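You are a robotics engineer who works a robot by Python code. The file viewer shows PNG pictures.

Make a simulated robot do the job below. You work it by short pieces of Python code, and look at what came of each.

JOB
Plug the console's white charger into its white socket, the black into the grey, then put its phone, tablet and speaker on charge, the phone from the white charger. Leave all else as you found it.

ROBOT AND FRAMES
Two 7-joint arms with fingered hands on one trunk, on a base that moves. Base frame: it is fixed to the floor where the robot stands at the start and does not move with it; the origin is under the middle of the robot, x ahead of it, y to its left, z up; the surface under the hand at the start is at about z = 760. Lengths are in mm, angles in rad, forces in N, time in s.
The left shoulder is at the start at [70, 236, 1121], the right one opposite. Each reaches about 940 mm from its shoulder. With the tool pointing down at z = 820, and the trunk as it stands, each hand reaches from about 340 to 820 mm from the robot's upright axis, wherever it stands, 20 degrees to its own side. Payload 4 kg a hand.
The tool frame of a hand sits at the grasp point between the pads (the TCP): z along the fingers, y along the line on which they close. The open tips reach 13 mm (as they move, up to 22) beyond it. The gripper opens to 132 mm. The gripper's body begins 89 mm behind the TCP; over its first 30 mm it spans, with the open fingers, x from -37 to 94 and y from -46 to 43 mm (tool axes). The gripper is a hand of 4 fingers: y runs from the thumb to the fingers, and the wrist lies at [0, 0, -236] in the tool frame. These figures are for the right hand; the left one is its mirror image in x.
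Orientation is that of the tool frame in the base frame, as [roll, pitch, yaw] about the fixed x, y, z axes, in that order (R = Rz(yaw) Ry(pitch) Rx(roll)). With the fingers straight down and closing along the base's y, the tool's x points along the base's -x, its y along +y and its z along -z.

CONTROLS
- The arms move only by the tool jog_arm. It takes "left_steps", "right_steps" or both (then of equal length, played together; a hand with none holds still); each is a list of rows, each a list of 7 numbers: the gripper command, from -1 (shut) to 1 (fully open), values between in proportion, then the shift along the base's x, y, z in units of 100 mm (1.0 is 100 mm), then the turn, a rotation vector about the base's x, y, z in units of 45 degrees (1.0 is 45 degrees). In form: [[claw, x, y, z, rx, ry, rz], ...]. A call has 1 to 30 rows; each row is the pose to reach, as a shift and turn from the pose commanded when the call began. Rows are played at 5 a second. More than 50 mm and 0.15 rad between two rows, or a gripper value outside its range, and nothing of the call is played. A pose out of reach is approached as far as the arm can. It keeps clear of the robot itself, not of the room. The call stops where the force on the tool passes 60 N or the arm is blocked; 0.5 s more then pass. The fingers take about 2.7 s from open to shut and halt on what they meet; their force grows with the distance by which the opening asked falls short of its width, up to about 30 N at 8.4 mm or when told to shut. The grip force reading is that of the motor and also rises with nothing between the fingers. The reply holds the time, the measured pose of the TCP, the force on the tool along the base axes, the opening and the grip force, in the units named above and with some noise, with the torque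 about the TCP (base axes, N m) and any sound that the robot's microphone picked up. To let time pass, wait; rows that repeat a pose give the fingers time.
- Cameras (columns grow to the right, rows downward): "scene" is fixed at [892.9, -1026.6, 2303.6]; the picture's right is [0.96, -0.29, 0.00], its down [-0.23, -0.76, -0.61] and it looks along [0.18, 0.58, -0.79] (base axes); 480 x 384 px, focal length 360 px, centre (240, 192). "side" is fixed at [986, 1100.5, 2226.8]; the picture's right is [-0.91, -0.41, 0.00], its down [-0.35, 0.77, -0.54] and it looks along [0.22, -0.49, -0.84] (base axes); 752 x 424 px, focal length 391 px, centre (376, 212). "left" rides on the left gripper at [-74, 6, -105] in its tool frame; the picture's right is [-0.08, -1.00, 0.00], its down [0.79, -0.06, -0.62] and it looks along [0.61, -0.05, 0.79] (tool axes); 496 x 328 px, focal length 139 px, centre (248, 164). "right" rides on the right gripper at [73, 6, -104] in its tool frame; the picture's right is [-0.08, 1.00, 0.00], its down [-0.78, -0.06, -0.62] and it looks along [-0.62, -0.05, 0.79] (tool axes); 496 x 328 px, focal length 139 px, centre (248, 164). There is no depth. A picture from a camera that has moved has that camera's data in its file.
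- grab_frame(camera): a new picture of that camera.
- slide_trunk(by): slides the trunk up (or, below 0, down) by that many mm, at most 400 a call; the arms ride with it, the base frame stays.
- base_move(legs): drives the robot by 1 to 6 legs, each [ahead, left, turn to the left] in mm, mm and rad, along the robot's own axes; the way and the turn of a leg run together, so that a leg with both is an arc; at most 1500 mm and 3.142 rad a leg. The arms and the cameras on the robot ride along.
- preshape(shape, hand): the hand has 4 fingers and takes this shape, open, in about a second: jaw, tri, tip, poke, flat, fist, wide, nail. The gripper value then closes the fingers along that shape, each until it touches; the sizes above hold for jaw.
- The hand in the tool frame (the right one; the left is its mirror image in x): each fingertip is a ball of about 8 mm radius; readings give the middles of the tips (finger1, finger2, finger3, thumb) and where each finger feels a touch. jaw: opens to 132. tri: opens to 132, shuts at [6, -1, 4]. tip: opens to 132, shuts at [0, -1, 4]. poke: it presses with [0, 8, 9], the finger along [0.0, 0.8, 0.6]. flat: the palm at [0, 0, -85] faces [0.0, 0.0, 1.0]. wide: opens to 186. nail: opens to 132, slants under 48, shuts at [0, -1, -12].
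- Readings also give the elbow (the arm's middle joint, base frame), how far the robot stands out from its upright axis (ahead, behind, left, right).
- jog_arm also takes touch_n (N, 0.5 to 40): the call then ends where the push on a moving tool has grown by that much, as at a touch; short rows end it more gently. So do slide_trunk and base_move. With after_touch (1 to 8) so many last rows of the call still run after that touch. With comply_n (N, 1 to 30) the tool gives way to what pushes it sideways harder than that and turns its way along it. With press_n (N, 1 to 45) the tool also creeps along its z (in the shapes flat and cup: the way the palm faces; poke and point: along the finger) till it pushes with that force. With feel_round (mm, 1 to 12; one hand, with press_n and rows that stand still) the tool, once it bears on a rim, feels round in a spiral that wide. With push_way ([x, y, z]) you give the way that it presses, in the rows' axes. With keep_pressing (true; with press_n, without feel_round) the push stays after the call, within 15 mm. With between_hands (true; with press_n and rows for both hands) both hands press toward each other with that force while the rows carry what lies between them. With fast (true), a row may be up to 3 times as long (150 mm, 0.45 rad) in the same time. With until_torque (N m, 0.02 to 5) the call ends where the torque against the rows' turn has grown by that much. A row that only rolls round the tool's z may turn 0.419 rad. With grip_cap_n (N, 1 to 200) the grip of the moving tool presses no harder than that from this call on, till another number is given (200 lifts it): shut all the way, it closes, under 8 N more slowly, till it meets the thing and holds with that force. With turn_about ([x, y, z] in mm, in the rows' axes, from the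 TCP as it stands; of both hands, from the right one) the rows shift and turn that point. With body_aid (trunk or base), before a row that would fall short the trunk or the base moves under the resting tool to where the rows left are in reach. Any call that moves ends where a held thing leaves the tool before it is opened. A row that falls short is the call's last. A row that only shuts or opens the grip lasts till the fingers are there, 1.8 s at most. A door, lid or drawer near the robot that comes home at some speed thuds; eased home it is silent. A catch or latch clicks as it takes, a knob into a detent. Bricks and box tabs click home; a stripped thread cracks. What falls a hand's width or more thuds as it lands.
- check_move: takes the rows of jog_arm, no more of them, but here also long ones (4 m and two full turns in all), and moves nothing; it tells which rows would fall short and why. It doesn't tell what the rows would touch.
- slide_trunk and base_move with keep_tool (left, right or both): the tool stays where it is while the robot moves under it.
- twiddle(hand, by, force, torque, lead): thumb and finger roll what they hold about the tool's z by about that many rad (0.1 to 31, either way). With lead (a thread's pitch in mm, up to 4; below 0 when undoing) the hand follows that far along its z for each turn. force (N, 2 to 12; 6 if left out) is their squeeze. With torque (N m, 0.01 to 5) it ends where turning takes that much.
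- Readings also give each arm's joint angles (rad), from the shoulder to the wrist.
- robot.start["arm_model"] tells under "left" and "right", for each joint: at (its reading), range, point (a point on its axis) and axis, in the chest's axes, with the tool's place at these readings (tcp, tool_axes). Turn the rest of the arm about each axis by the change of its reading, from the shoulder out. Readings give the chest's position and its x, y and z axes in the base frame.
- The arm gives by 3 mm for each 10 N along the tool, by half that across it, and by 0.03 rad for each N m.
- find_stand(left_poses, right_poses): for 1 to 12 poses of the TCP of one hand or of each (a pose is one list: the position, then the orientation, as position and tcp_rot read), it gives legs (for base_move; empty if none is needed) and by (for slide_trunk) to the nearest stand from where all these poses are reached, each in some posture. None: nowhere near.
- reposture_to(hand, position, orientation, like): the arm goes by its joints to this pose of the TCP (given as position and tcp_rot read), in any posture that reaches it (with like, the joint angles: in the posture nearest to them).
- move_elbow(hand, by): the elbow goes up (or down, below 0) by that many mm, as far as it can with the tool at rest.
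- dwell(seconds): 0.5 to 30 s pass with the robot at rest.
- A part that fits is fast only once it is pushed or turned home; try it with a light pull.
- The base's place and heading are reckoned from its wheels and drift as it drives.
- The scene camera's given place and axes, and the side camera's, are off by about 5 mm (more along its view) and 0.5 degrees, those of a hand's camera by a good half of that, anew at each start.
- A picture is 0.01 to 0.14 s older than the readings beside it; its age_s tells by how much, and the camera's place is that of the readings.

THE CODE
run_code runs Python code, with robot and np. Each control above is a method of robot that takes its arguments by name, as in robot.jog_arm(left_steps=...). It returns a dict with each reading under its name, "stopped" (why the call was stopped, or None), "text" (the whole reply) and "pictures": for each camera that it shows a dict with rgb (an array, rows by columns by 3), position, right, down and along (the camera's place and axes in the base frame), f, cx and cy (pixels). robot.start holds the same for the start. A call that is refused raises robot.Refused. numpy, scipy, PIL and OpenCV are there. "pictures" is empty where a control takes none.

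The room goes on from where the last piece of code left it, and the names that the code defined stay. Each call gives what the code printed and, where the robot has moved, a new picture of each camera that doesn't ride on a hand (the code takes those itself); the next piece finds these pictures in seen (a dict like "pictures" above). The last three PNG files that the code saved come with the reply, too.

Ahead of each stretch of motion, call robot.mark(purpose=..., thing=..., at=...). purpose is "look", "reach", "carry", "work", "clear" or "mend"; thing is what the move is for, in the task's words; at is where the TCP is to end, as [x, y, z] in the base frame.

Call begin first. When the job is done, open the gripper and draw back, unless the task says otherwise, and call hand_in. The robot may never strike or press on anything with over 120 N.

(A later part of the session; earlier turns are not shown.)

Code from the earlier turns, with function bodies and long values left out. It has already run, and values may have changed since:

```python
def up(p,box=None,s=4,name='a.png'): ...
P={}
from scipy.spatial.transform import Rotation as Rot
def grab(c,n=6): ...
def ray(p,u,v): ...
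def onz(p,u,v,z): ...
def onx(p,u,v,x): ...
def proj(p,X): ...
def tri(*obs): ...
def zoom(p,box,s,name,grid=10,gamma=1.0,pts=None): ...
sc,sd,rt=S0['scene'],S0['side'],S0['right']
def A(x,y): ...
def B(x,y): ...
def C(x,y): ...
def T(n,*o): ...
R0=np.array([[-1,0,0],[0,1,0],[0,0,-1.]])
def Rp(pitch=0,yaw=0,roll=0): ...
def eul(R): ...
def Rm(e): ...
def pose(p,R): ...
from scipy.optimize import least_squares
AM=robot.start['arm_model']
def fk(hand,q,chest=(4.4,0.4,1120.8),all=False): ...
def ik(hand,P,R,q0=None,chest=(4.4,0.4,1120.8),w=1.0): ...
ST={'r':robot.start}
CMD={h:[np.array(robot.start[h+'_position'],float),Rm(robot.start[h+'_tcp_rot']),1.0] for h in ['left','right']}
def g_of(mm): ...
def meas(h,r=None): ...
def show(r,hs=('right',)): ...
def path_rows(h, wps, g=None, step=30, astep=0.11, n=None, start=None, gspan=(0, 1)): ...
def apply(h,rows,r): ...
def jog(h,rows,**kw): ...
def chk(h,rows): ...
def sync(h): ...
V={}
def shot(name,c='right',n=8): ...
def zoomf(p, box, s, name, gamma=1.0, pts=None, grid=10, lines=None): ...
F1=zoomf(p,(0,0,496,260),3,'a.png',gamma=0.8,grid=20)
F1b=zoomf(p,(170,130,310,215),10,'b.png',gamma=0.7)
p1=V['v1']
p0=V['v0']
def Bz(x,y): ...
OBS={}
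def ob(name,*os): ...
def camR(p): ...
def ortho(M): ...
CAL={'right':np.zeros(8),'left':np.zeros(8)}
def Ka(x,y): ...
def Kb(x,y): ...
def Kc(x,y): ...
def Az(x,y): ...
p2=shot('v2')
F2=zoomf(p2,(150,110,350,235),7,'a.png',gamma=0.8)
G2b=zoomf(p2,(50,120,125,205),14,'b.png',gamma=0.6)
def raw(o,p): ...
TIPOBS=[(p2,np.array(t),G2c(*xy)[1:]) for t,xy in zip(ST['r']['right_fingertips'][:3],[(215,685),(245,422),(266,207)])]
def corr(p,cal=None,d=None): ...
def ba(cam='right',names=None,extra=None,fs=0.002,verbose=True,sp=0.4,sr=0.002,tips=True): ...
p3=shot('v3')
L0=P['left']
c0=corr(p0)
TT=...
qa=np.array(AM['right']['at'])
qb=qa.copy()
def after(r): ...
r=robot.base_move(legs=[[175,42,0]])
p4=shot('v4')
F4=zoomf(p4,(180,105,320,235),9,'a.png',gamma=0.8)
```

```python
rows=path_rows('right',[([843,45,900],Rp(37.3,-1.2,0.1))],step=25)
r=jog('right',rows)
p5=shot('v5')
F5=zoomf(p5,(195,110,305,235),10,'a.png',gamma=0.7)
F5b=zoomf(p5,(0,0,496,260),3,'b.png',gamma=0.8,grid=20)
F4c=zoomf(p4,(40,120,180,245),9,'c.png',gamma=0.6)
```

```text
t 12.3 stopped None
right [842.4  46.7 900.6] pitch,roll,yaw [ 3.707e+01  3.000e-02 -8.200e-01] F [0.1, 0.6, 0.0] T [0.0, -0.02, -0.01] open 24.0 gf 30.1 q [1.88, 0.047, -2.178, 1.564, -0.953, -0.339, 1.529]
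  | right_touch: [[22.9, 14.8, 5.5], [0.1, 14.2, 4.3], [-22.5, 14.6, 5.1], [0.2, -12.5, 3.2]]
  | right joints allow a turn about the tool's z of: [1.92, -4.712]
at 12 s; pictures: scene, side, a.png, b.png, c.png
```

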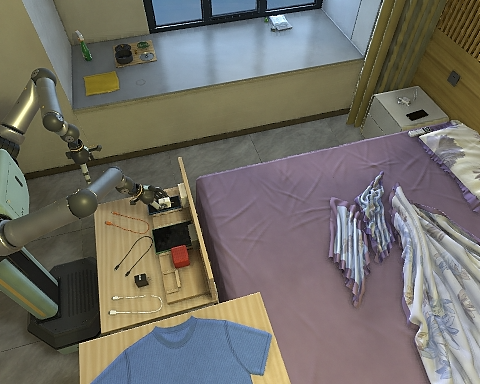

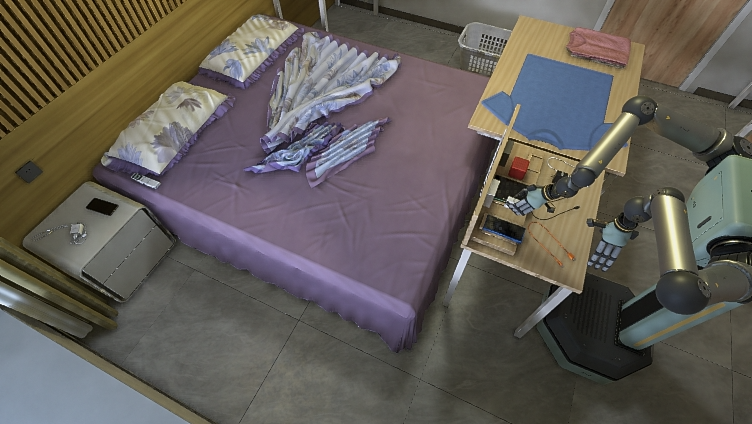

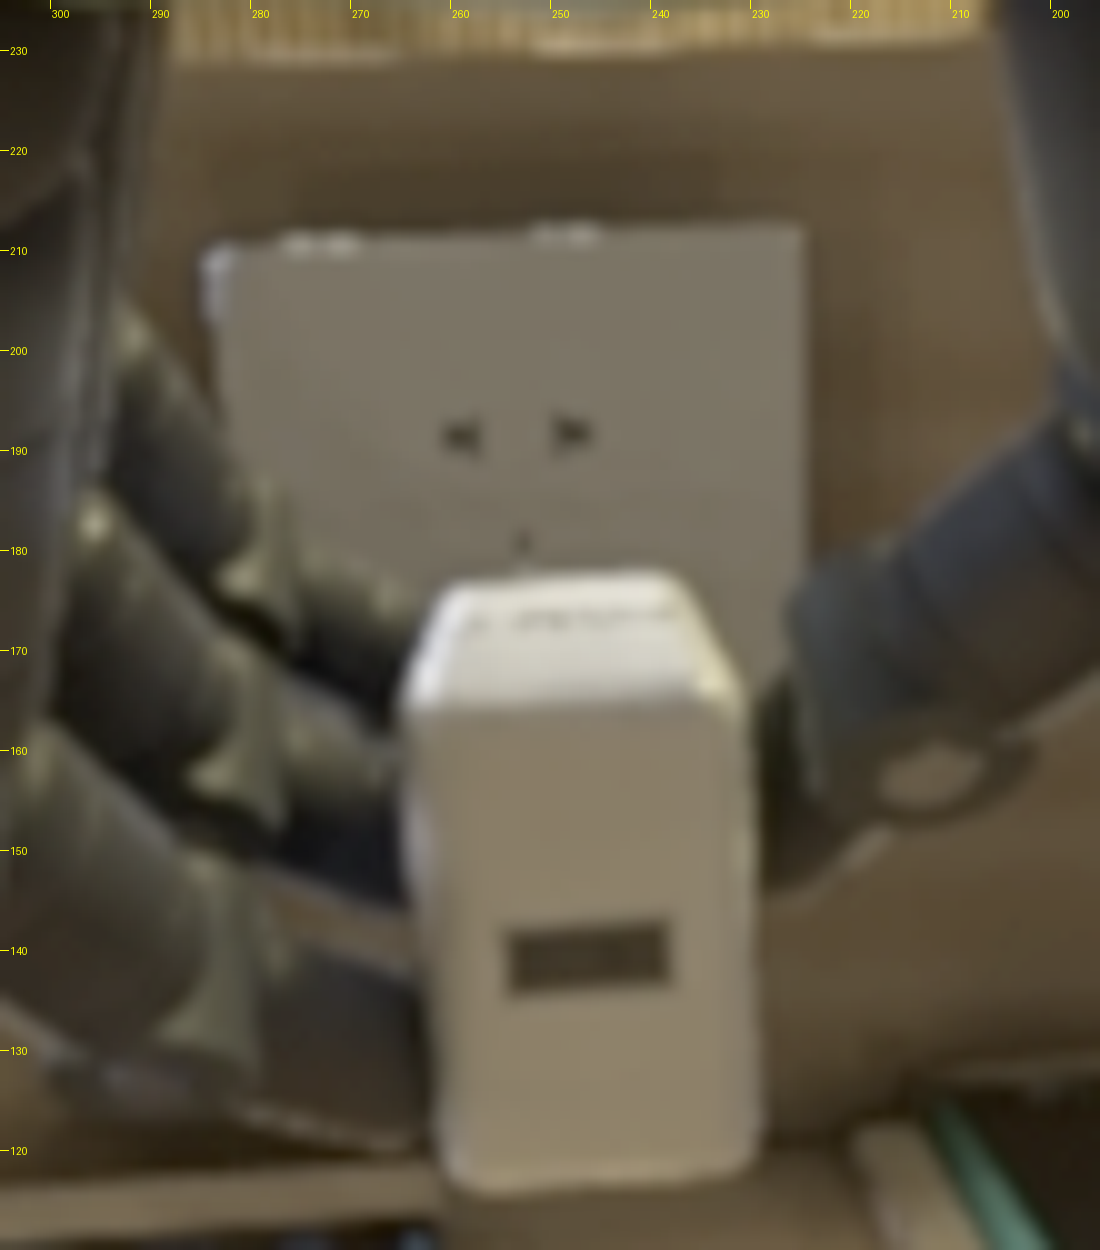

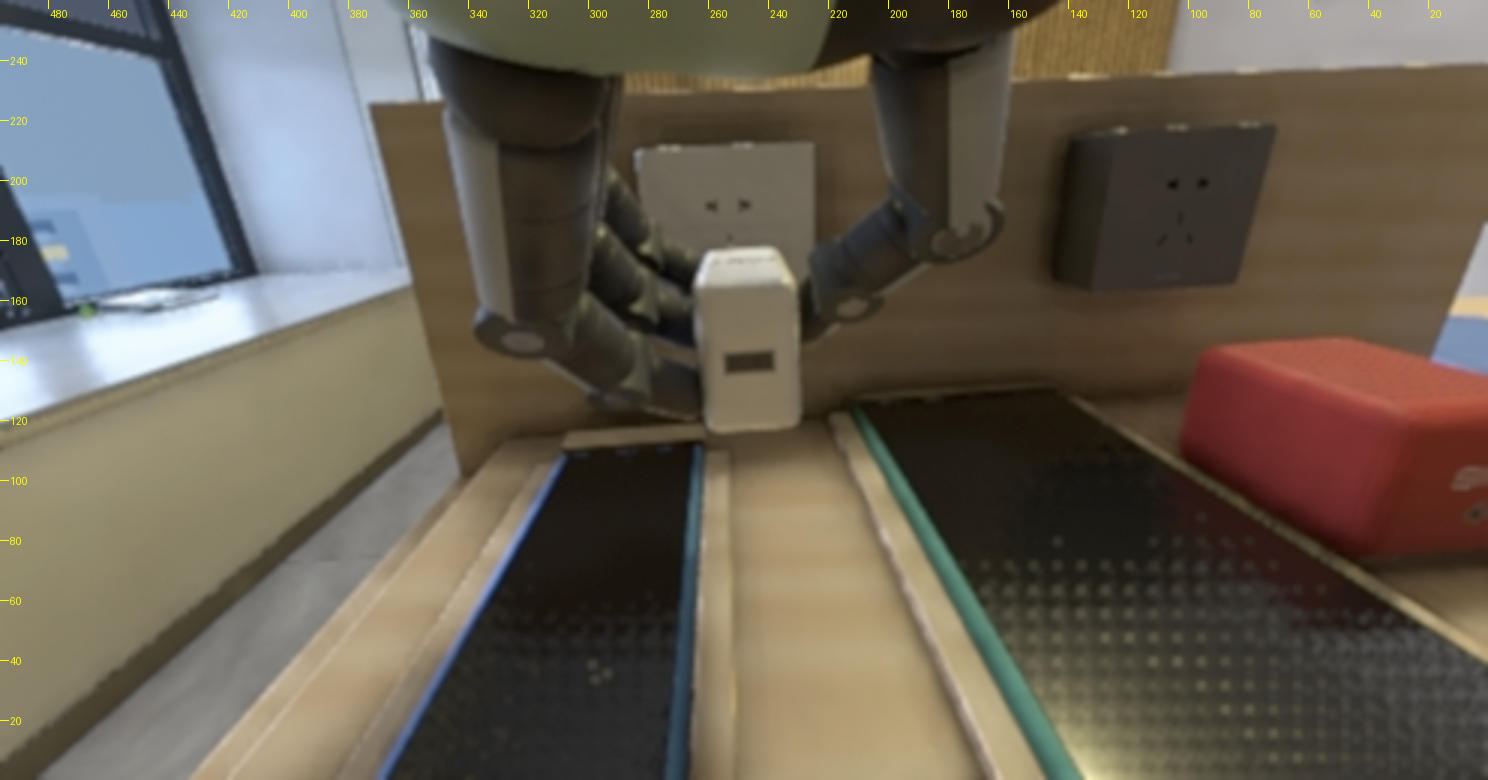

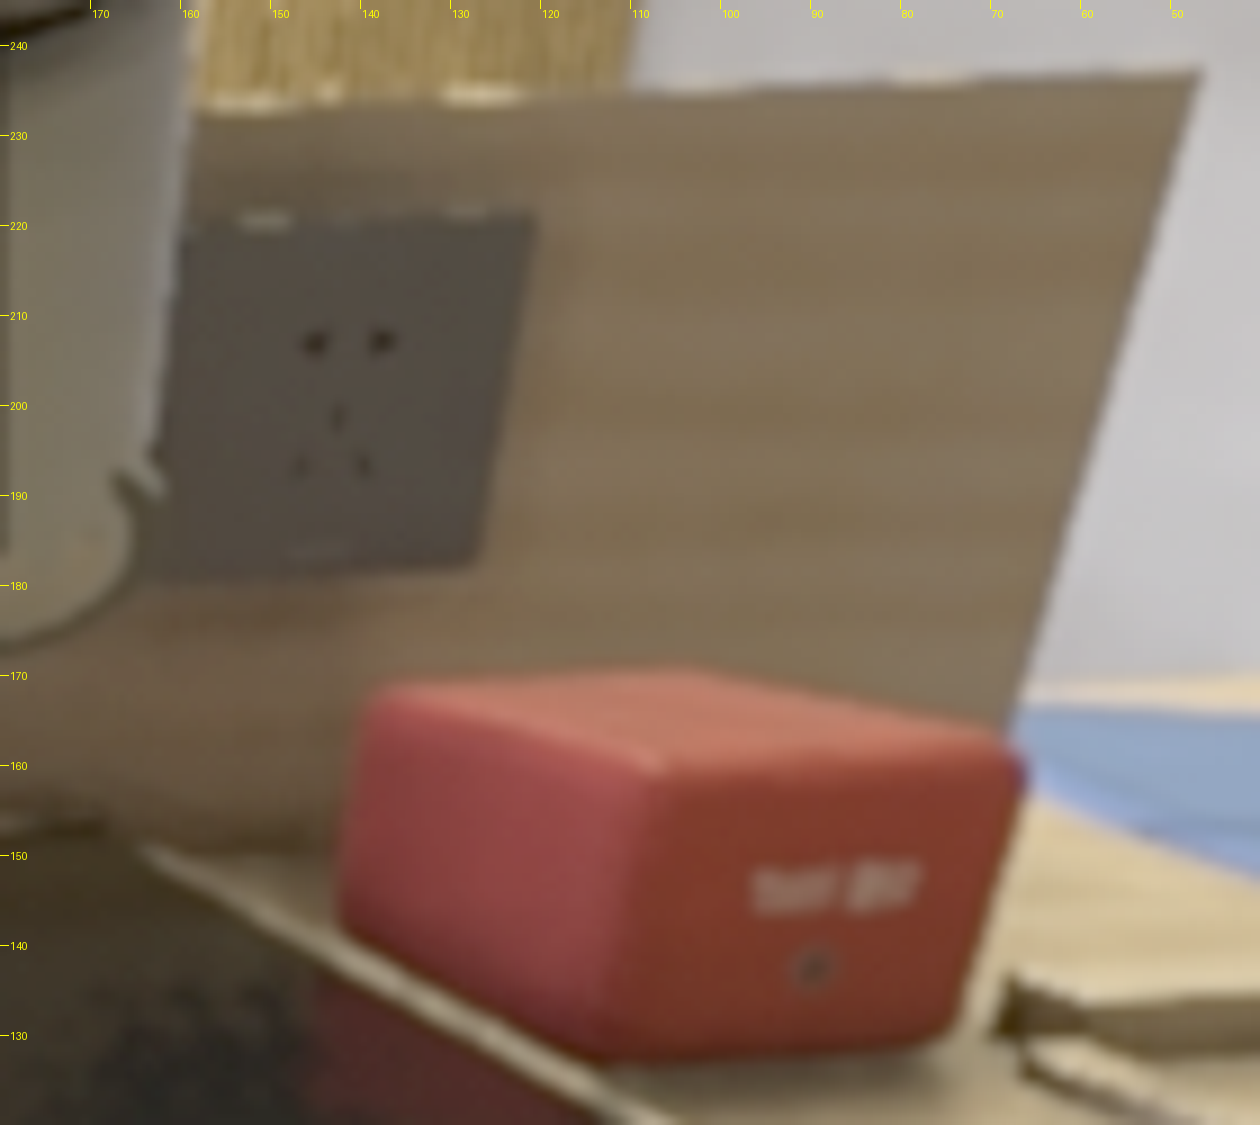

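```python
F5c=zoomf(p5,(0,70,150,230),8,'a.png',gamma=0.6)
F4d=zoomf(p4,(240,50,375,110),10,'b.png',gamma=0.8)
F4e=zoomf(p4,(60,70,215,125),9,'c.png',gamma=0.8)
```

```text
at 12 s; pictures: a.png, b.png, c.png
```

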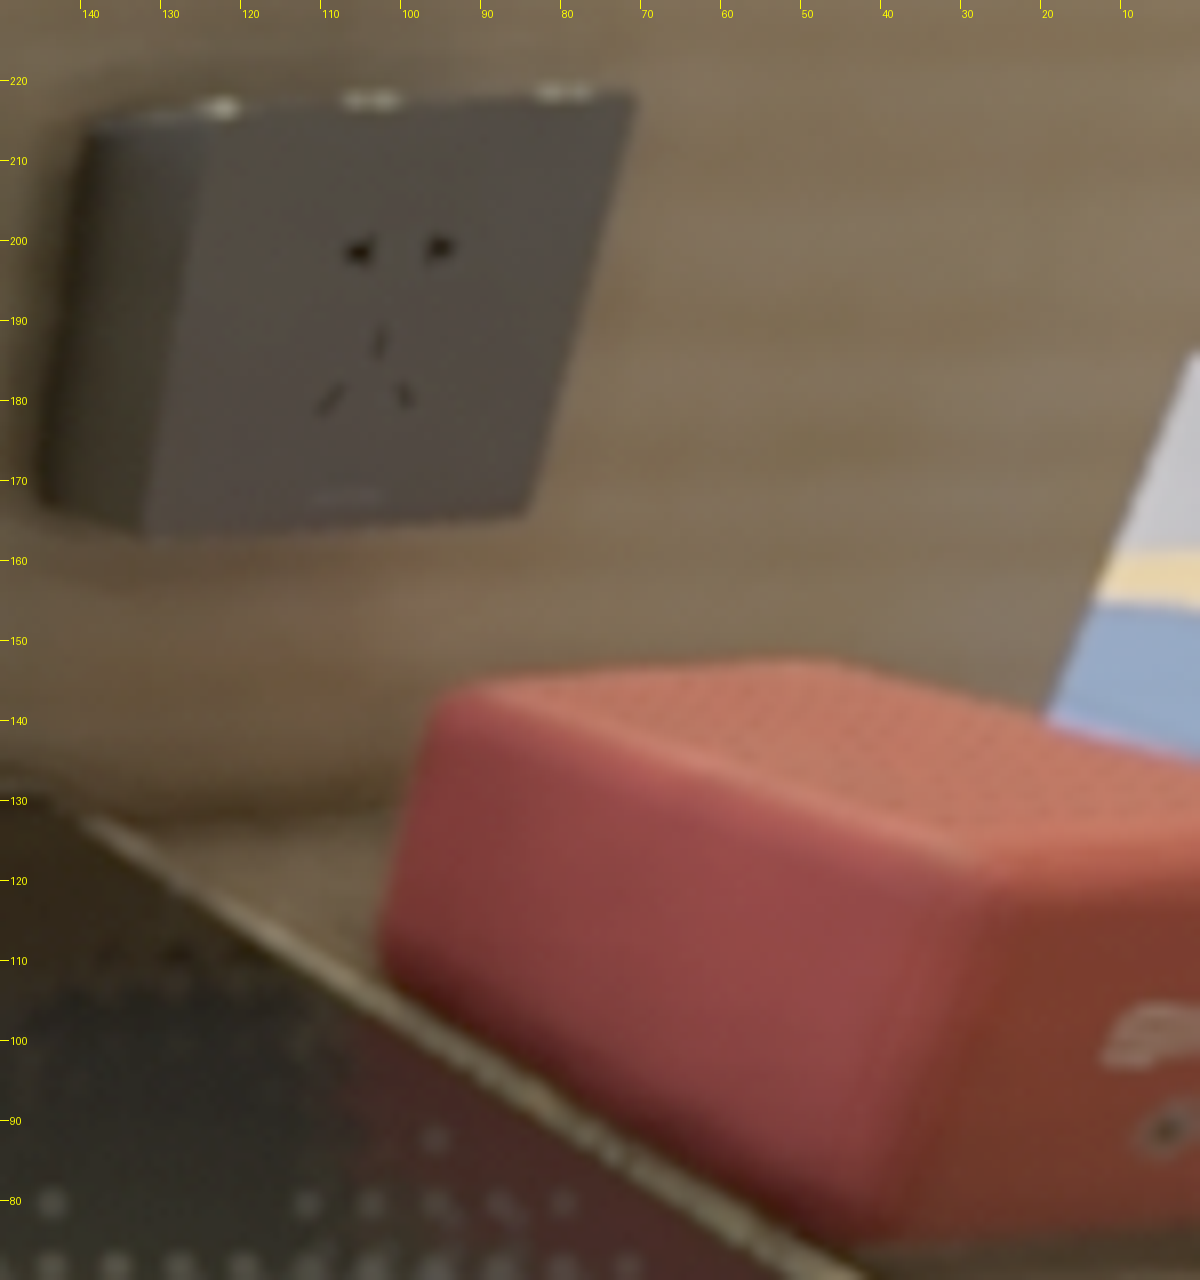

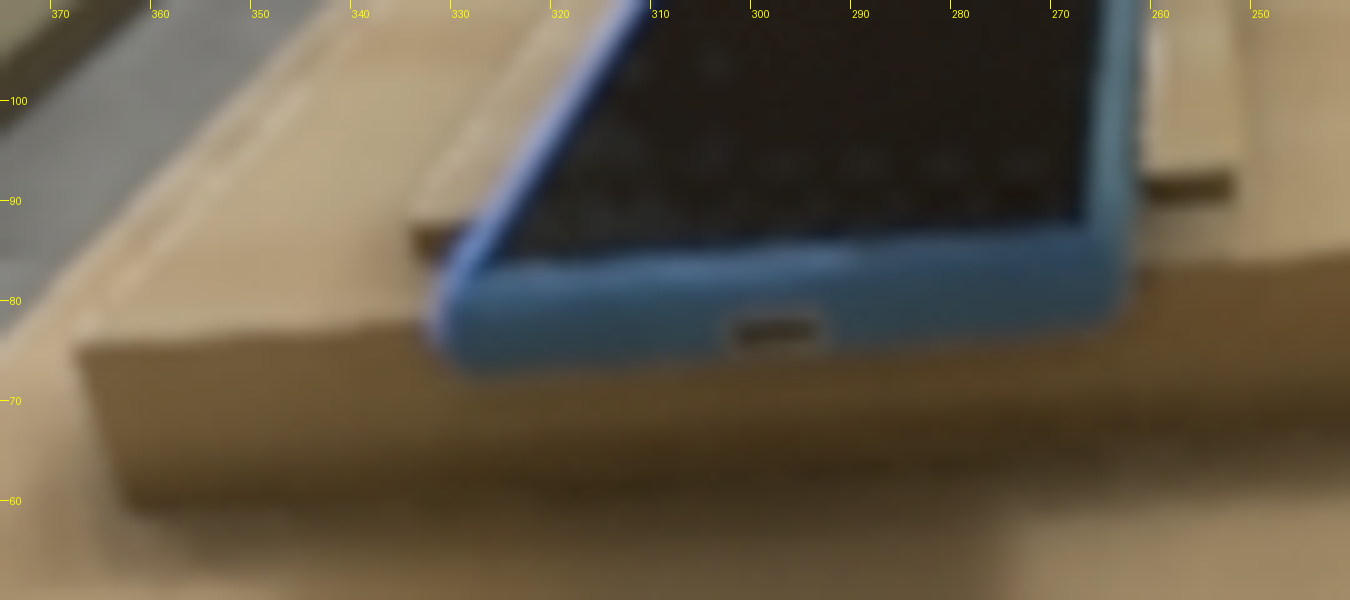

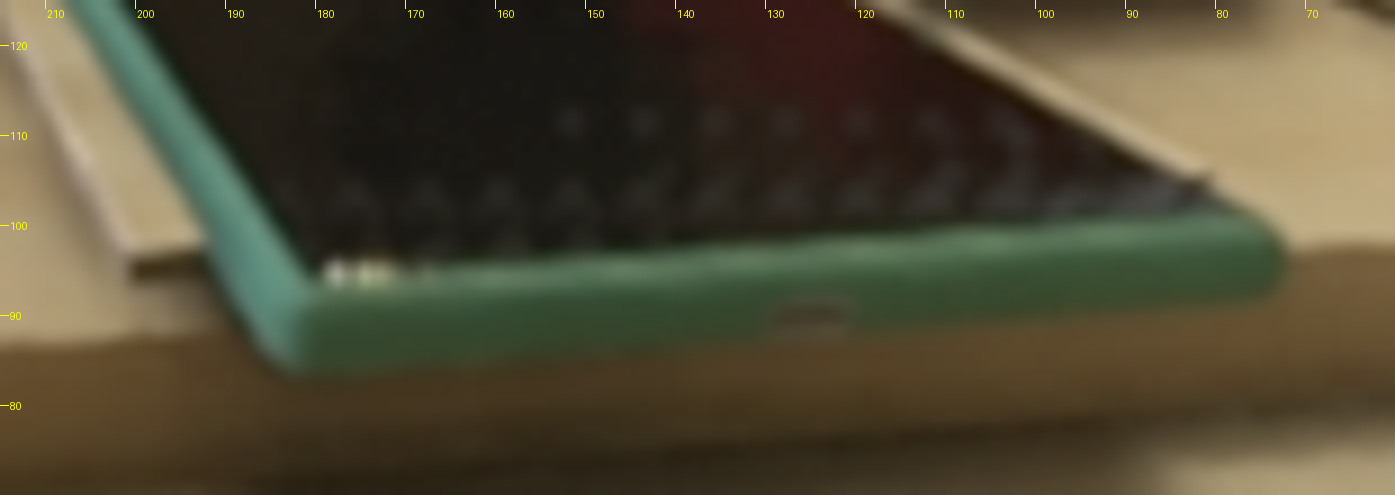

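```python
for k in ['v0','v1','v2','v3']: V[k]['grp']=0
GRP={0:np.zeros(3)}   # planar drift of earlier stands against the present one
def corr(p,cal=None,d=None,g=None):
    if 'cam' not in p: return p
    c=(CAL[p['cam']] if cal is None else cal).copy()
    d=p.get('d',np.zeros(6)) if d is None else d
    c[:6]+=d
    M=ortho(camR(p)); q=dict(p); q.pop('cam')
    pos=np.array(p['position'])+M@c[:3]; M=M@Rot.from_rotvec(c[3:6]).as_matrix()
    if 'grp' in p:
        gg=(GRP if g is None else g)[p['grp']]; Z=Rot.from_rotvec([0,0,gg[2]]).as_matrix(); o=np.array([175,45,0.])
        pos=Z@(pos-o)+o+[gg[0],gg[1],0]; M=Z@M
    q['position']=pos; q['right'],q['down'],q['along']=M.T; q['f']=p['f']*(1+c[6]); return q
def ba(cam='right',names=None,extra=None,fs=0.002,verbose=True,sp=0.4,sr=0.002,tips=True,only=None):
    names=[n for n in (names or OBS) if len(OBS[n])>=2]
    X0=np.array([tri(*[(corr(p),u,v) for p,u,v in OBS[n]])[0] for n in names])
    vs=list({id(p):p for n in names for p,u,v in OBS[n] if p.get('cam')==cam}.values()); nv=len(vs)
    gk=list(GRP); ng=3*len(gk); o1=7+ng; o2=o1+6*nv
    byv={}
    for i,n in enumerate(names):
        for p,u,v in OBS[n]: byv.setdefault(id(p),[p,[],[]]); byv[id(p)][1].append(i); byv[id(p)][2].append([u,v])
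    vi={id(p):i for i,p in enumerate(vs)}
    def f(x):
        c=np.r_[x[:7],0]; G=x[7:o1].reshape(-1,3); g=dict(zip(gk,G)); D=x[o1:o2].reshape(-1,6); X=x[o2:].reshape(-1,3)
        res=[x[:3]/np.array([2.7,2.7,5]),x[3:6]/0.005,[x[6]/fs],(G/[4,4,0.006]).ravel(),(D[:,:3]/sp).ravel(),(D[:,3:]/sr).ravel()]
        for k,(p,ii,uv) in byv.items():
            q=corr(p,c,D[vi[k]],g) if k in vi else corr(p,g=g)
            res.append(((proj(q,X[ii])-np.array(uv))/0.4).ravel())
        if tips:
          for p,t,uv in TIPOBS:
            if p['cam']==cam: res.append((proj(corr(p,c,np.zeros(6),{k:np.zeros(3) for k in gk}),p['P']+p['R']@t)-uv)/1.2)
        if extra: res.append(np.array(extra(dict(zip(names,X)),c)))
        return np.concatenate(res)
    s=least_squares(f,np.r_[CAL[cam][:7],np.concatenate([GRP[k] for k in gk]),np.concatenate([p.get('d',np.zeros(6)) for p in vs]),X0.ravel()],loss='soft_l1',x_scale='jac',max_nfev=30)
    CAL[cam]=np.r_[s.x[:7],0]; cov=np.linalg.inv(s.jac.T@s.jac); sdv=np.sqrt(np.diag(cov))
    for i,k in enumerate(gk): GRP[k]=s.x[7+3*i:10+3*i]
    print('cost',round(s.cost,1),'cal',s.x[:3].round(2),np.degrees(s.x[3:6]).round(3),s.x[6].round(4),'sd',sdv[:3].round(2),np.degrees(sdv[3:6]).round(2),'drift',{k:v.round(4) for k,v in GRP.items()})
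    for i,p in enumerate(vs):
        p['d']=s.x[o1+6*i:o1+6*i+6]
        if verbose and not only: print(' view',[k for k in V if V[k] is p],p['d'][:3].round(2),np.degrees(p['d'][3:]).round(2))
    out=dict(zip(names,s.x[o2:].reshape(-1,3))); so=dict(zip(names,sdv[o2:].reshape(-1,3)))
    if verbose:
        for n in names:
            if only is None or n.startswith(only): print(n,out[n].round(1),so[n].round(1),[np.round(proj(corr(p),out[n])-[u,v],1).tolist() for p,u,v in OBS[n]])
    return out
ob('ws_h1',F4(571,299),F5(461,436)); ob('ws_h2',F4(641,297),F5(573,433)); ob('ws_h3',F4(577,427)); ob('ws_h4',F4(647,423)); ob('ws_br',F4(795,531))
ob('ws_tl',F1b(305,72),F4(409,176),F5(200,250)); ob('ws_tr',F1b(562,60),F4(792,160),F5(805,222))
ob('gs_h1',F1b(1090,126),F4c(316,343),F5c(360,252)); ob('gs_h2',F1b(1131,124),F4c(382,341),F5c(440,247))
ob('gs_h3',F4c(301,466),F5c(331,400)); ob('gs_h4',F4c(363,464),F5c(405,396)); ob('gs_e',F4c(339,414),F5c(380,343))
ob('gs_tr',F4c(539,211),F5c(638,92)); ob('gs_br',F4c(478,568),F5c(528,516)); ob('gs_bl',F5c(143,543))
ob('sp_port',F4c(814,967),F5c(1165,1130),(p0,210+318/12,175+385/12))
ob('ph_rail',F4d(1188,187)); ob('tab_rail',F4e(165,266)); 
ob('tab_port',F4e(810,318),F2(982,353),F1b(945,650))
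ob('panel_tr',F4c(1204,70),F1(1076,116))
ob('sh_tl',F4d(76,347),C(1250,554))
OBS['tab_l']=[]
X=ba()
```

```text
cost 23.5 cal [-0.17  2.34 -7.56] [-0.025  0.055  0.109] -0.0006 sd [0.88 0.87 1.95] [0.18 0.16 0.23] drift {0: array([ 1.0837,  1.6221, -0.004 ])}
 view ['v1'] [ 0.55 -0.17 -0.45] [0.02 0.07 0.01]
 view ['v0'] [-0.17  0.03 -0.02] [ 0.   -0.02 -0.  ]
 view ['v2'] [-0.15  0.46  0.35] [-0.11 -0.05 -0.01]
 view ['v4'] [-0.09 -0.18  0.32] [0.04 0.08 0.01]
 view ['v5'] [ 0.07 -0.01 -0.25] [ 0.02 -0.04  0.  ]
w_tl [557.5  17.4 804.2] [2.4 1.7 1.1] [[0.0, -0.1], [-0.3, -0.1], [0.1, 0.1]]
w_tr [557.2  -8.7 803.8] [2.4 1.8 1.1] [[0.4, -0.1], [-0.0, 0.1], [-0.2, 0.0]]
w_port [555.8   4.3 782.7] [2.4 1.8 1.2] [[0.1, -0.4], [-0.3, 0.0], [0.0, 0.3]]
oA [550.6 104.5 764.3] [2.7 2.1 1.7] [[-0.1, -0.0], [0.1, 0.1]]
oS [589.1 157.1 764.3] [2.7 2.1 1.4] [[-0.0, -0.2], [-0.1, 0.1], [0.0, 0.1]]
oStip [571.9 167.7 765.5] [2.8 2.4 1.6] [[0.2, 0.1], [0.6, -0.4], [-0.4, -0.1]]
b1 [ 563.2 -153.   762.2] [2.5 2.2 1.5] [[-0.1, 0.0], [-0.2, -0.5], [0.2, 0.1]]
b2 [ 608.1 -200.1  761.7] [2.5 2.2 1.7] [[0.2, -0.0], [-0.0, 0.1], [-0.2, -0.0]]
k_tl [ 647.1 -252.8  816.9] [2.4 2.2 1.9] [[0.2, 0.4], [0.1, 0.0], [-0.2, -0.3]]
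k_tr [ 644.7 -281.9  817.7] [2.5 2.4 1.9] [[-0.3, -0.0], [0.2, 0.1], [0.1, -0.0]]
k_bl [ 644.6 -252.2  760.1] [2.6 2.5 2. ] [[0.2, 0.2], [-0.2, -0.4], [-0.0, -0.1]]
k_br [ 645.  -282.5  760. ] [2.6 2.5 2.1] [[-0.1, -0.2], [0.0, 0.1], [0.1, 0.1]]
k_c [ 642.4 -266.1  802.6] [2.6 2.4 1.9] [[-0.0, -0.1], [0.2, 0.4], [-0.1, -0.0]]
tab_rail [772.6 -15.8 789.7] [2.1 1.3 1.5] [[0.1, 0.0], [-0.2, 0.1], [0.1, 0.0], [-0.0, -0.0]]
oA_c1 [538.8 105.8 767. ] [2.8 2.2 1.6] [[0.1, -0.1], [-0.0, 0.0]]
oA_c2 [546.9 117.3 766.4] [2.9 2.3 1.7] [[-0.1, 0.1], [0.1, -0.1]]
oA_c3 [563.2 102.  768.6] [3.  2.1 1.7] [[0.0, -0.0], [-0.0, 0.0]]
oA_c4 [531.7 112.3 764.4] [2.8 2.2 1.6] [[0.0, -0.0], [-0.0, 0.0]]
ws_bl [920.4  85.5 869.6] [13.3  2.5  1.6] [[-0.1, 0.0], [0.1, -0.0]]
ws_br [940.8  -1.8 868.8] [6.3 1.6 1.6] [[0.1, -0.2], [-0.1, 0.1], [0.0, 0.1]]
ws_h1 [930.6  52.1 929.2] [6.3 1.1 1.2] [[-0.3, 0.2], [-0.0, 0.0], [0.0, -0.0], [0.1, -0.1]]
ws_h2 [930.4  35.1 928.8] [5.9 1.1 1.2] [[-0.1, 0.1], [0.1, -0.0], [-0.2, -0.0], [0.1, -0.0]]
ws_h3 [929.8  51.9 899.6] [7.9 1.4 1.4] [[0.5, -0.0], [0.1, -0.1], [-0.3, 0.1]]
ws_h4 [930.8  35.7 899.2] [7.  1.3 1.4] [[-0.0, -0.0], [-0.1, 0.0], [0.1, -0.0]]
gs_bl [ 921.7 -152.8  870.5] [2.9 2.4 1.8] [[-0.0, 0.4], [-0.2, 0.2], [0.1, -0.2]]
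ph_rail [773.6  61.6 791.2] [2.4 1.2 1.6] [[0.2, 0.1], [0.4, -0.1], [-0.3, 0.0]]
ws_tl [921.5  86.  957.1] [15.4  2.5  1.7] [[0.1, -0.1], [-0.1, -0.0], [0.0, 0.1]]
ws_tr [936.1  -2.4 958.2] [7.8 2.  1.4] [[0.1, -0.3], [-0.1, -0.0], [0.0, 0.1]]
gs_h1 [ 922.6 -189.   927.3] [3.  2.8 1.8] [[-0.0, 0.1], [-0.0, -0.0], [0.0, -0.0]]
gs_h2 [ 920.6 -203.5  927.3] [3.  2.9 1.8] [[-0.1, 0.2], [0.1, 0.1], [-0.0, -0.2]]
gs_h3 [ 922.1 -188.8  898.3] [4.3 4.3 1.9] [[0.0, -0.1], [-0.0, 0.0]]
gs_h4 [ 921.7 -204.5  898.2] [4.2 4.4 1.9] [[-0.0, 0.0], [0.0, -0.0]]
gs_e [ 921.7 -196.4  909.7] [4.3 4.4 1.9] [[0.1, -0.4], [-0.1, 0.2]]
gs_tr [ 922.4 -239.8  954.7] [3.9 4.5 1.9] [[0.0, -0.0], [-0.0, 0.0]]
gs_br [ 921.9 -239.3  870.5] [4.1 4.7 2.2] [[-0.0, 0.1], [0.0, -0.0]]
sp_port [ 822.7 -221.4  808.9] [2.2 2.3 2. ] [[0.4, 0.0], [-0.1, 0.0], [-0.2, -0.1]]
tab_port [748.7 -90.  794.2] [2.1 1.8 1.6] [[0.1, -0.1], [0.2, 0.0], [-1.6, 0.3]]
panel_tr [ 947.8 -440.3  983.9] [4.5 6.2 2.8] [[0.0, 0.2], [-0.0, -0.3]]
sh_tl [801.7 228.9 755.7] [11.  11.1 10.2] [[0.0, -0.1], [-0.0, 0.3]]
at 12 s; pictures: none, as the robot has not moved
```

```python
OBS['sh_tl']=[]
def ex(X,c):
    S=[n for n in X if n.startswith(('ws_','gs_'))]
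    Pn=np.array([X[n] for n in S]); A_=np.c_[np.ones(len(S)),Pn[:,1]]; co=np.linalg.lstsq(A_,Pn[:,0],rcond=None)[0]
    r=list((Pn[:,0]-A_@co)/0.3)+[(co[1]-0.02)/0.006]
    zs=np.array([X[n][2] for n in ['ws_h1','ws_h2','gs_h1','gs_h2']]); r+=list((zs-zs.mean())/0.3)
    zs=np.array([X[n][2] for n in ['ws_h3','ws_h4','gs_h3','gs_h4']]); r+=list((zs-zs.mean())/0.3)
    r+=[(X['ws_tl'][2]-X['ws_tr'][2])/0.5,(X['gs_bl'][2]-X['gs_br'][2])/0.5,(X['ph_rail'][2]-X['tab_rail'][2])/0.5]
    r+=[(X['k_bl'][2]-760)/1.5]
    return r
X=ba(extra=ex)
c3=corr(p3); c5=corr(p5)
port=onx(c3,246.2,139.2,X['w_port'][0]+0.5); ft=onx(c3,248.7,177.4,X['w_port'][0]+50.5)
print('port',port.round(1),'front top',ft.round(1),'yaw',np.degrees(np.arctan2(ft[1]-port[1],ft[0]-port[0])))
for n,o in dict(rtl=F5(402,712),rtr=F5(752,700),rbl=F5(442,1197),rbr=F5(762,1172)).items(): print(n,onx(c3,*o[1:],port[0]+0.5).round(1))
for n,o in dict(ftl=F5(440,583),ftr=F5(685,569)).items(): print(n,onx(c3,*o[1:],port[0]+50).round(1))
```

```text
cost 30.0 cal [-0.32  2.13 -8.35] [-0.119  0.057 -0.152] -0.0008 sd [0.87 0.84 1.82] [0.18 0.16 0.12] drift {0: array([ 0.2888,  0.3072, -0.0027])}
 view ['v1'] [ 0.73 -0.21 -0.51] [0.02 0.1  0.  ]
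 view ['v0'] [-0.15  0.06 -0.07] [-0.   -0.04  0.02]
 view ['v2'] [-0.24  0.38  0.42] [-0.13 -0.03  0.  ]
 view ['v4'] [-0.09 -0.24  0.35] [ 0.07  0.06 -0.02]
 view ['v5'] [ 0.07 -0.03 -0.24] [ 0.02 -0.06 -0.03]
w_tl [556.   16.4 804.2] [2.5 1.6 1. ] [[0.0, -0.1], [-0.2, -0.0], [0.1, 0.1]]
w_tr [555.9  -9.8 803.9] [2.5 1.6 1. ] [[0.4, -0.0], [0.1, 0.1], [-0.3, -0.0]]
w_port [554.4   3.2 782.8] [2.6 1.6 1.1] [[0.2, -0.4], [-0.2, 0.1], [-0.0, 0.2]]
oA [548.7 103.2 764.2] [2.8 1.9 1.7] [[-0.1, -0.1], [0.1, 0.1]]
oS [587.  155.8 764. ] [2.8 2.  1.4] [[-0.0, -0.2], [-0.1, 0.1], [0.1, 0.1]]
oStip [569.9 166.4 765. ] [2.9 2.2 1.5] [[0.2, 0.1], [0.5, -0.4], [-0.3, -0.1]]
b1 [ 562.5 -154.5  762.9] [2.6 2.  1.2] [[-0.1, 0.0], [-0.2, -0.6], [0.2, 0.1]]
b2 [ 607.4 -201.4  762.7] [2.5 2.  1.2] [[0.2, -0.0], [-0.0, 0.1], [-0.1, -0.0]]
k_tl [ 646.4 -253.6  818.3] [2.5 2.1 1.3] [[0.2, 0.4], [0.1, 0.0], [-0.2, -0.3]]
k_tr [ 644.1 -282.7  819.2] [2.5 2.3 1.2] [[-0.3, -0.0], [0.1, 0.1], [0.1, 0.0]]
k_bl [ 644.2 -253.6  761.2] [2.7 2.4 1.3] [[0.2, 0.2], [-0.3, -0.4], [0.0, -0.2]]
k_br [ 644.4 -283.6  761.5] [2.6 2.3 1.4] [[-0.1, -0.2], [-0.0, 0.0], [0.1, 0.1]]
k_c [ 641.8 -267.   804. ] [2.6 2.3 1.2] [[-0.0, -0.1], [0.2, 0.4], [-0.1, -0.0]]
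tab_rail [771.4 -16.2 790.6] [2.  1.2 1.3] [[0.2, 0.2], [-0.2, 0.2], [0.1, 0.2], [-0.1, -0.1]]
oA_c1 [537.  104.5 766.7] [2.9 2.  1.6] [[0.1, -0.1], [-0.0, 0.0]]
oA_c2 [545.1 116.1 766. ] [3.  2.1 1.6] [[-0.1, 0.1], [0.1, -0.1]]
oA_c3 [561.5 100.8 768.4] [3.1 2.  1.6] [[0.0, -0.0], [-0.0, 0.0]]
oA_c4 [529.9 111.  764.1] [2.9 2.1 1.6] [[0.0, -0.0], [-0.0, 0.0]]
ws_bl [927.4  87.1 870.2] [2.9 1.5 1.6] [[-0.1, 0.3], [0.1, -0.2]]
ws_br [ 9.255e+02 -2.000e-01  8.710e+02] [2.6 1.5 1.4] [[0.4, -0.0], [0.2, 0.8], [-0.4, -0.3]]
ws_h1 [926.6  52.3 929.2] [2.8 1.1 1.1] [[-0.3, 0.1], [-0.1, -0.0], [-0.0, -0.1], [0.2, -0.3]]
ws_h2 [926.3  35.5 929.1] [2.7 1.1 1.1] [[-0.1, 0.0], [0.1, 0.0], [-0.2, 0.0], [0.1, -0.2]]
ws_h3 [926.6  52.2 899.9] [2.8 1.3 1.1] [[0.5, -0.1], [0.0, -0.2], [-0.3, 0.0]]
ws_h4 [926.3  36.  899.8] [2.7 1.2 1.1] [[-0.0, -0.0], [-0.1, 0.1], [0.0, -0.0]]
gs_bl [ 922.1 -153.6  872. ] [2.4 2.1 1.3] [[-0.2, 0.5], [-0.4, 0.1], [0.3, 0.0]]
ph_rail [773.5  61.2 790.7] [2.1 1.  1.3] [[0.1, -0.0], [0.2, -0.4], [-0.2, 0.1]]
ws_tl [927.4  87.4 957.8] [2.9 1.2 1.1] [[-0.1, -0.2], [0.0, -0.1], [0.0, 0.2]]
ws_tr [925.5  -0.  957.9] [2.6 1.2 1.1] [[0.5, -0.3], [0.0, 0.1], [-0.2, 0.0]]
gs_h1 [ 921.4 -188.2  929. ] [2.4 2.2 1.1] [[0.1, 0.2], [0.0, 0.1], [-0.0, 0.1]]
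gs_h2 [ 921.1 -204.4  929. ] [2.4 2.4 1.1] [[-0.3, 0.2], [0.0, 0.2], [0.1, -0.0]]
gs_h3 [ 921.4 -188.7  899.8] [2.4 2.3 1.1] [[-0.0, -0.0], [0.0, 0.0]]
gs_h4 [ 921.1 -204.4  899.8] [2.4 2.5 1.1] [[-0.0, 0.1], [0.0, 0.0]]
gs_e [ 921.3 -196.5  911.2] [2.4 2.4 1.3] [[0.0, -0.4], [-0.0, 0.2]]
gs_tr [ 920.4 -237.7  956.3] [2.5 2.7 1.3] [[0.1, -0.0], [-0.1, 0.0]]
gs_br [ 920.4 -238.2  872.2] [2.5 2.8 1.3] [[0.1, -0.0], [-0.1, -0.2]]
sp_port [ 822.2 -221.7  810.5] [2.2 2.3 1.4] [[0.5, 0.0], [-0.1, -0.0], [-0.3, -0.0]]
tab_port [748.2 -90.7 795. ] [2.1 1.7 1.4] [[0.1, -0.1], [0.2, 0.0], [-1.5, 0.3]]
panel_tr [ 947.1 -439.3  986.6] [4.4 5.9 1.9] [[0.0, 0.2], [-0.0, -0.3]]
port [554.9   4.8 782. ] front top [604.9   2.4 805.8] yaw -2.741992731793625
rtl [555.4  18.4 803.8]
rtr [555.4  -9.3 802.9]
rbl [555.4  18.4 760.5]
rbr [555.4  -9.5 760.3]
ftl [604.9  16.3 805.8]
ftr [604.9 -11.5 805.7]
at 12 s; pictures: none, as the robot has not moved
```

```python
def Tm(R,t):
    M=np.eye(4); M[:3,:3]=R; M[:3,3]=t; return M
def Tc(c): return Tm(ortho(camR(c)),c['position'])
def Rz(d): return Rot.from_euler('z',d,degrees=True).as_matrix()
def target_from(Tobj_ref,cref,Tgoal,cnow,h='right'):
    # the object had pose Tobj_ref when the (corrected) camera was cref; where must the commanded tool go so that it has pose Tgoal?
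    Tnow=Tc(cnow)@np.linalg.inv(Tc(cref))@Tobj_ref
    D=Tgoal@np.linalg.inv(Tnow); Tt=D@Tm(CMD[h][1],CMD[h][0])
    return Tt[:3,3],Tt[:3,:3],Tnow
YAW=-1.2; AX=Rz(YAW)@[1,0,0]
Tw=Tm(Rz(-2.5),np.array([604.9,2.4,782.4]))     # middle of the charger's front face in v3
holeW=(X['ws_h1']+X['ws_h2'])/2
Pt,Rt,Tn=target_from(Tw,c3,Tm(Rz(YAW),holeW-AX*(16+7)),c5)
print(Pt,Rot.from_matrix(Rt@R0.T).as_euler('yxz',degrees=True),Tn[:3,3])
rows=path_rows('right',[(Pt-AX*10,Rt),(Pt,Rt)],step=12)
r=jog('right',rows)
p6=shot('v6'); c6=corr(p6)
Tn=Tc(c6)@np.linalg.inv(Tc(c3))@Tw; print('front face now',Tn[:3,3],Rot.from_matrix(Tn[:3,:3]).as_euler('xyz',degrees=True))
F6=zoomf(c6,(195,110,305,235),10,'a.png',gamma=0.7,pts=[X['ws_tl'],X['ws_tr'],X['ws_bl'],X['ws_br']])
s=grab('scene'); zoom(s,(150,170,210,230),14,'b.png')
s=grab('side'); zoom(s,(470,165,540,225),14,'c.png')
```

```text
[875.67174784  47.275453   935.48355532] [-37.45884854   0.25281307   0.43334909] [870.68841273  41.2678506  893.63686449]
t 13.9 stopped None
right [874.4  46.7 935.6] pitch,roll,yaw [37.19  0.35  0.35] F [0.0, 0.2, -0.5] T [0.01, -0.02, -0.01] open 24.0 gf 30.3 q [1.923, 0.051, -2.164, 1.475, -0.93, -0.241, 1.433]
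  | right_touch: [[22.8, 14.8, 4.3], [0.5, 14.0, 5.7], [-22.7, 14.0, 4.5], [0.4, -12.6, 2.4]]
  | right joints allow a turn about the tool's z of: [2.094, -4.712]
front face now [902.44567285  46.50027454 928.53311943] [-0.00314735  0.10322309 -1.59591292]
at 14 s; pictures: scene, side, a.png, b.png, c.png
```

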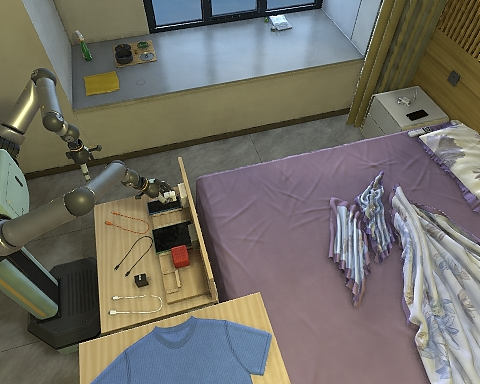

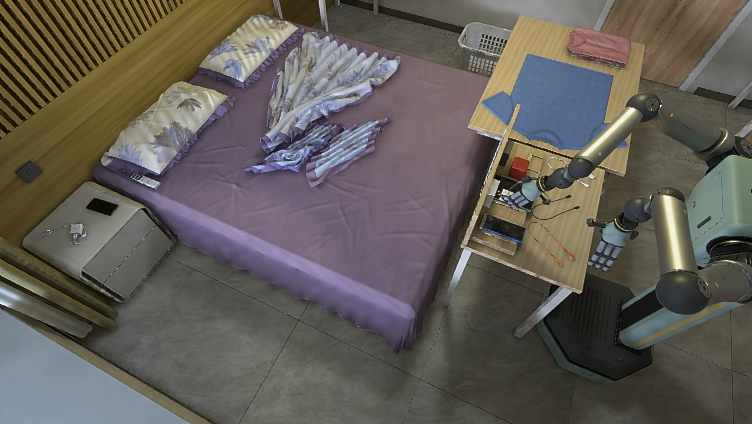

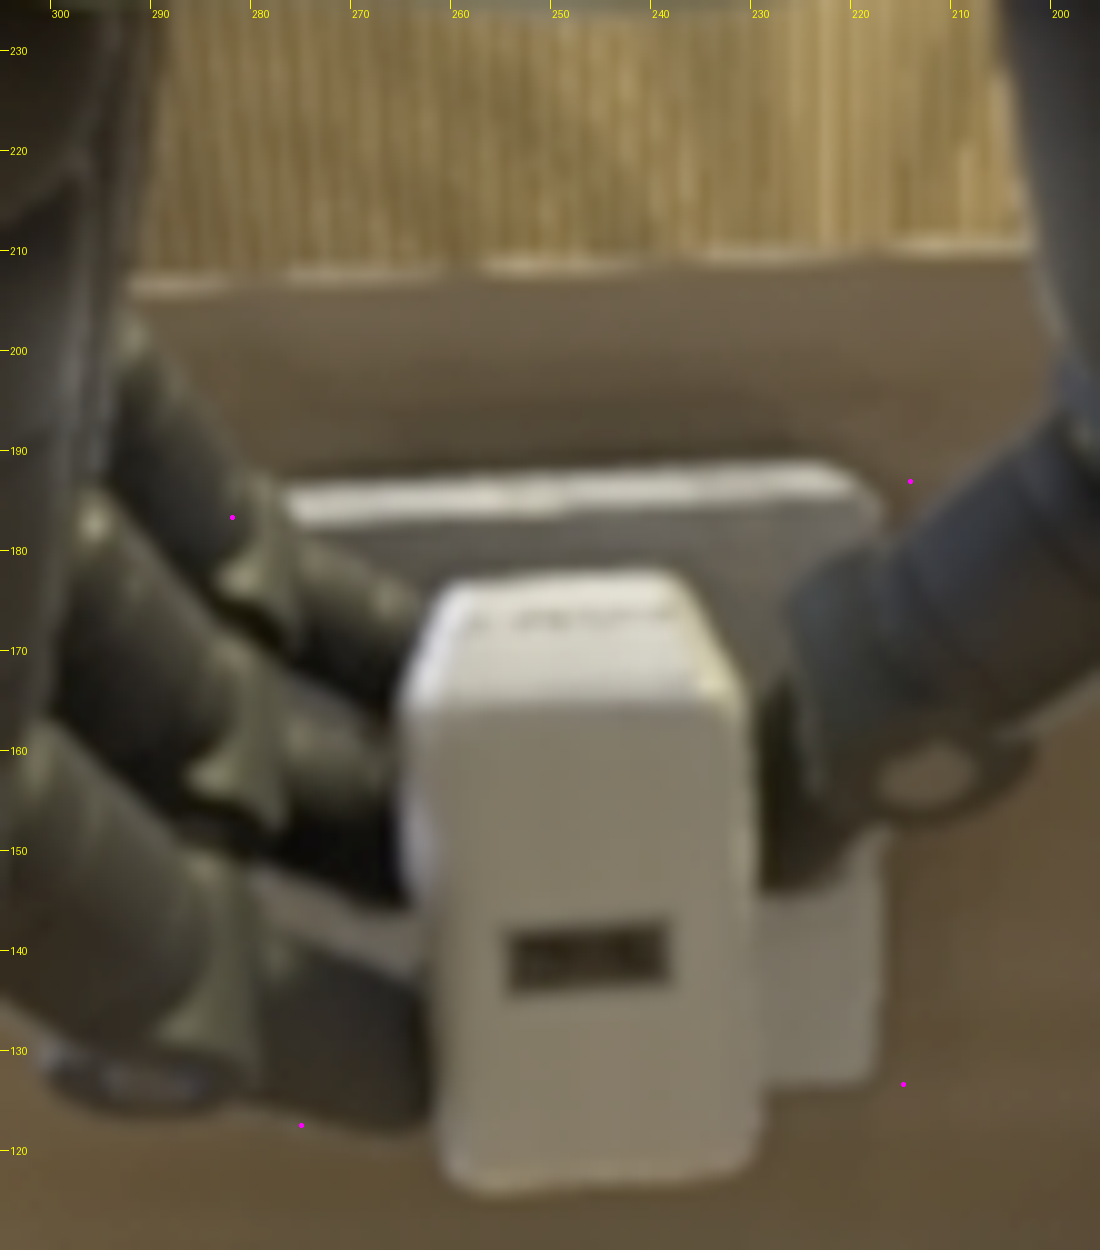

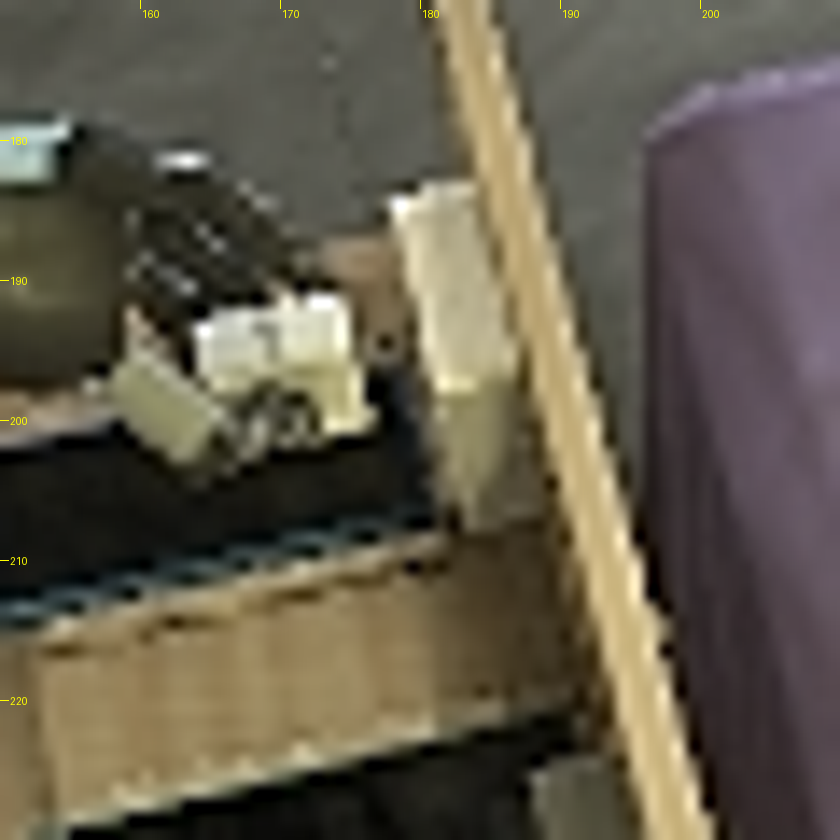

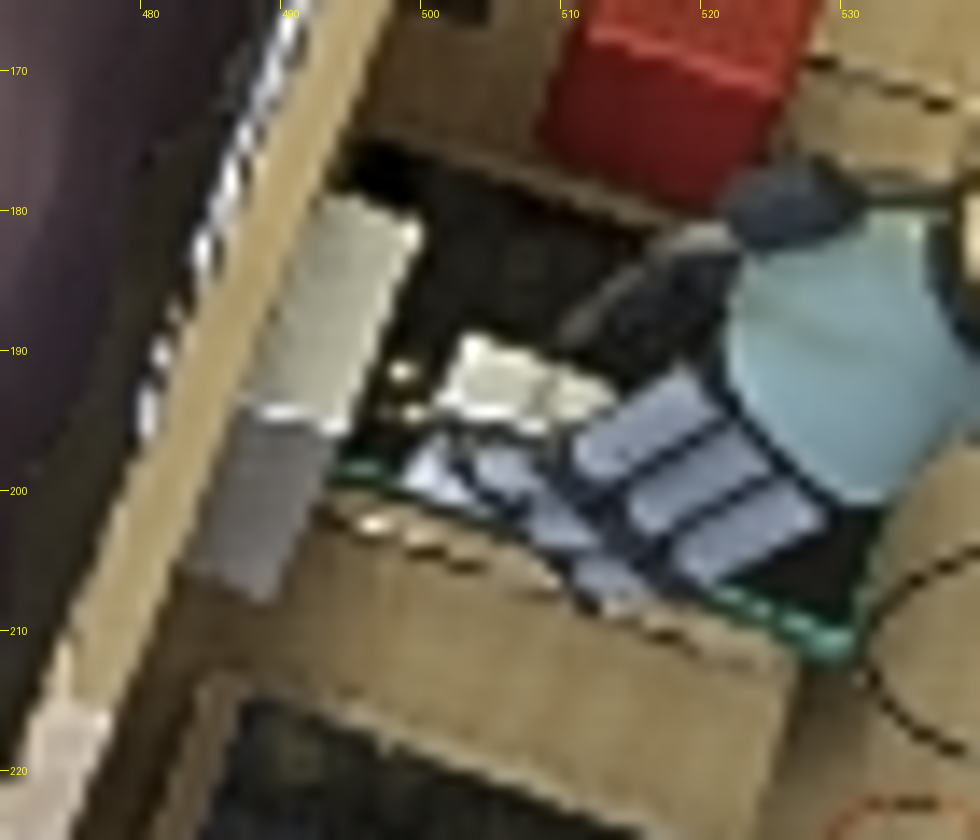

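```python
robot.mark(purpose='work',thing='white charger',at=[898,47,935.5])
def lin(h,d,n,g=None,rv=(0,0,0)):
    g=CMD[h][2] if g is None else g
    return [[g,*(np.array(d,float)*(i+1)/n/100).tolist(),*(np.array(rv,float)*(i+1)/n/45).tolist()] for i in range(n)]
def still(h,n,g=None): return lin(h,[0,0,0],n,g)
rows=[[-1,*((AX*s+[0,1.3,0])/100).tolist(),0,0,0] for s in (3,5,7,9,11,13)]
r=jog('right',rows,touch_n=3)
```

```text
t 15.7 stopped stopped in row 6 (right hand): the force on the tool changed by as much as was asked; the commanded pose now lies on the row's line, as far along as the tool got
right [886.1  48.4 936. ] pitch,roll,yaw [37.19  0.3   0.38] F [-0.4, -1.3, -0.3] T [0.0, 0.03, -0.02] open 24.0 gf 30.3 q [1.911, 0.04, -2.166, 1.426, -0.923, -0.227, 1.403]
  | right_touch: [[23.1, 15.5, 5.8], [-0.2, 13.3, 5.7], [-22.2, 14.3, 5.1], [0.5, -14.5, 3.0]]
  | right joints allow a turn about the tool's z of: [5.236, -4.538]
  | stopped in row 6 (right hand): the force on the tool changed by as much as was asked; the commanded pose now lies on the row's line, as far along as the tool got
at 16 s; pictures: scene, side
```

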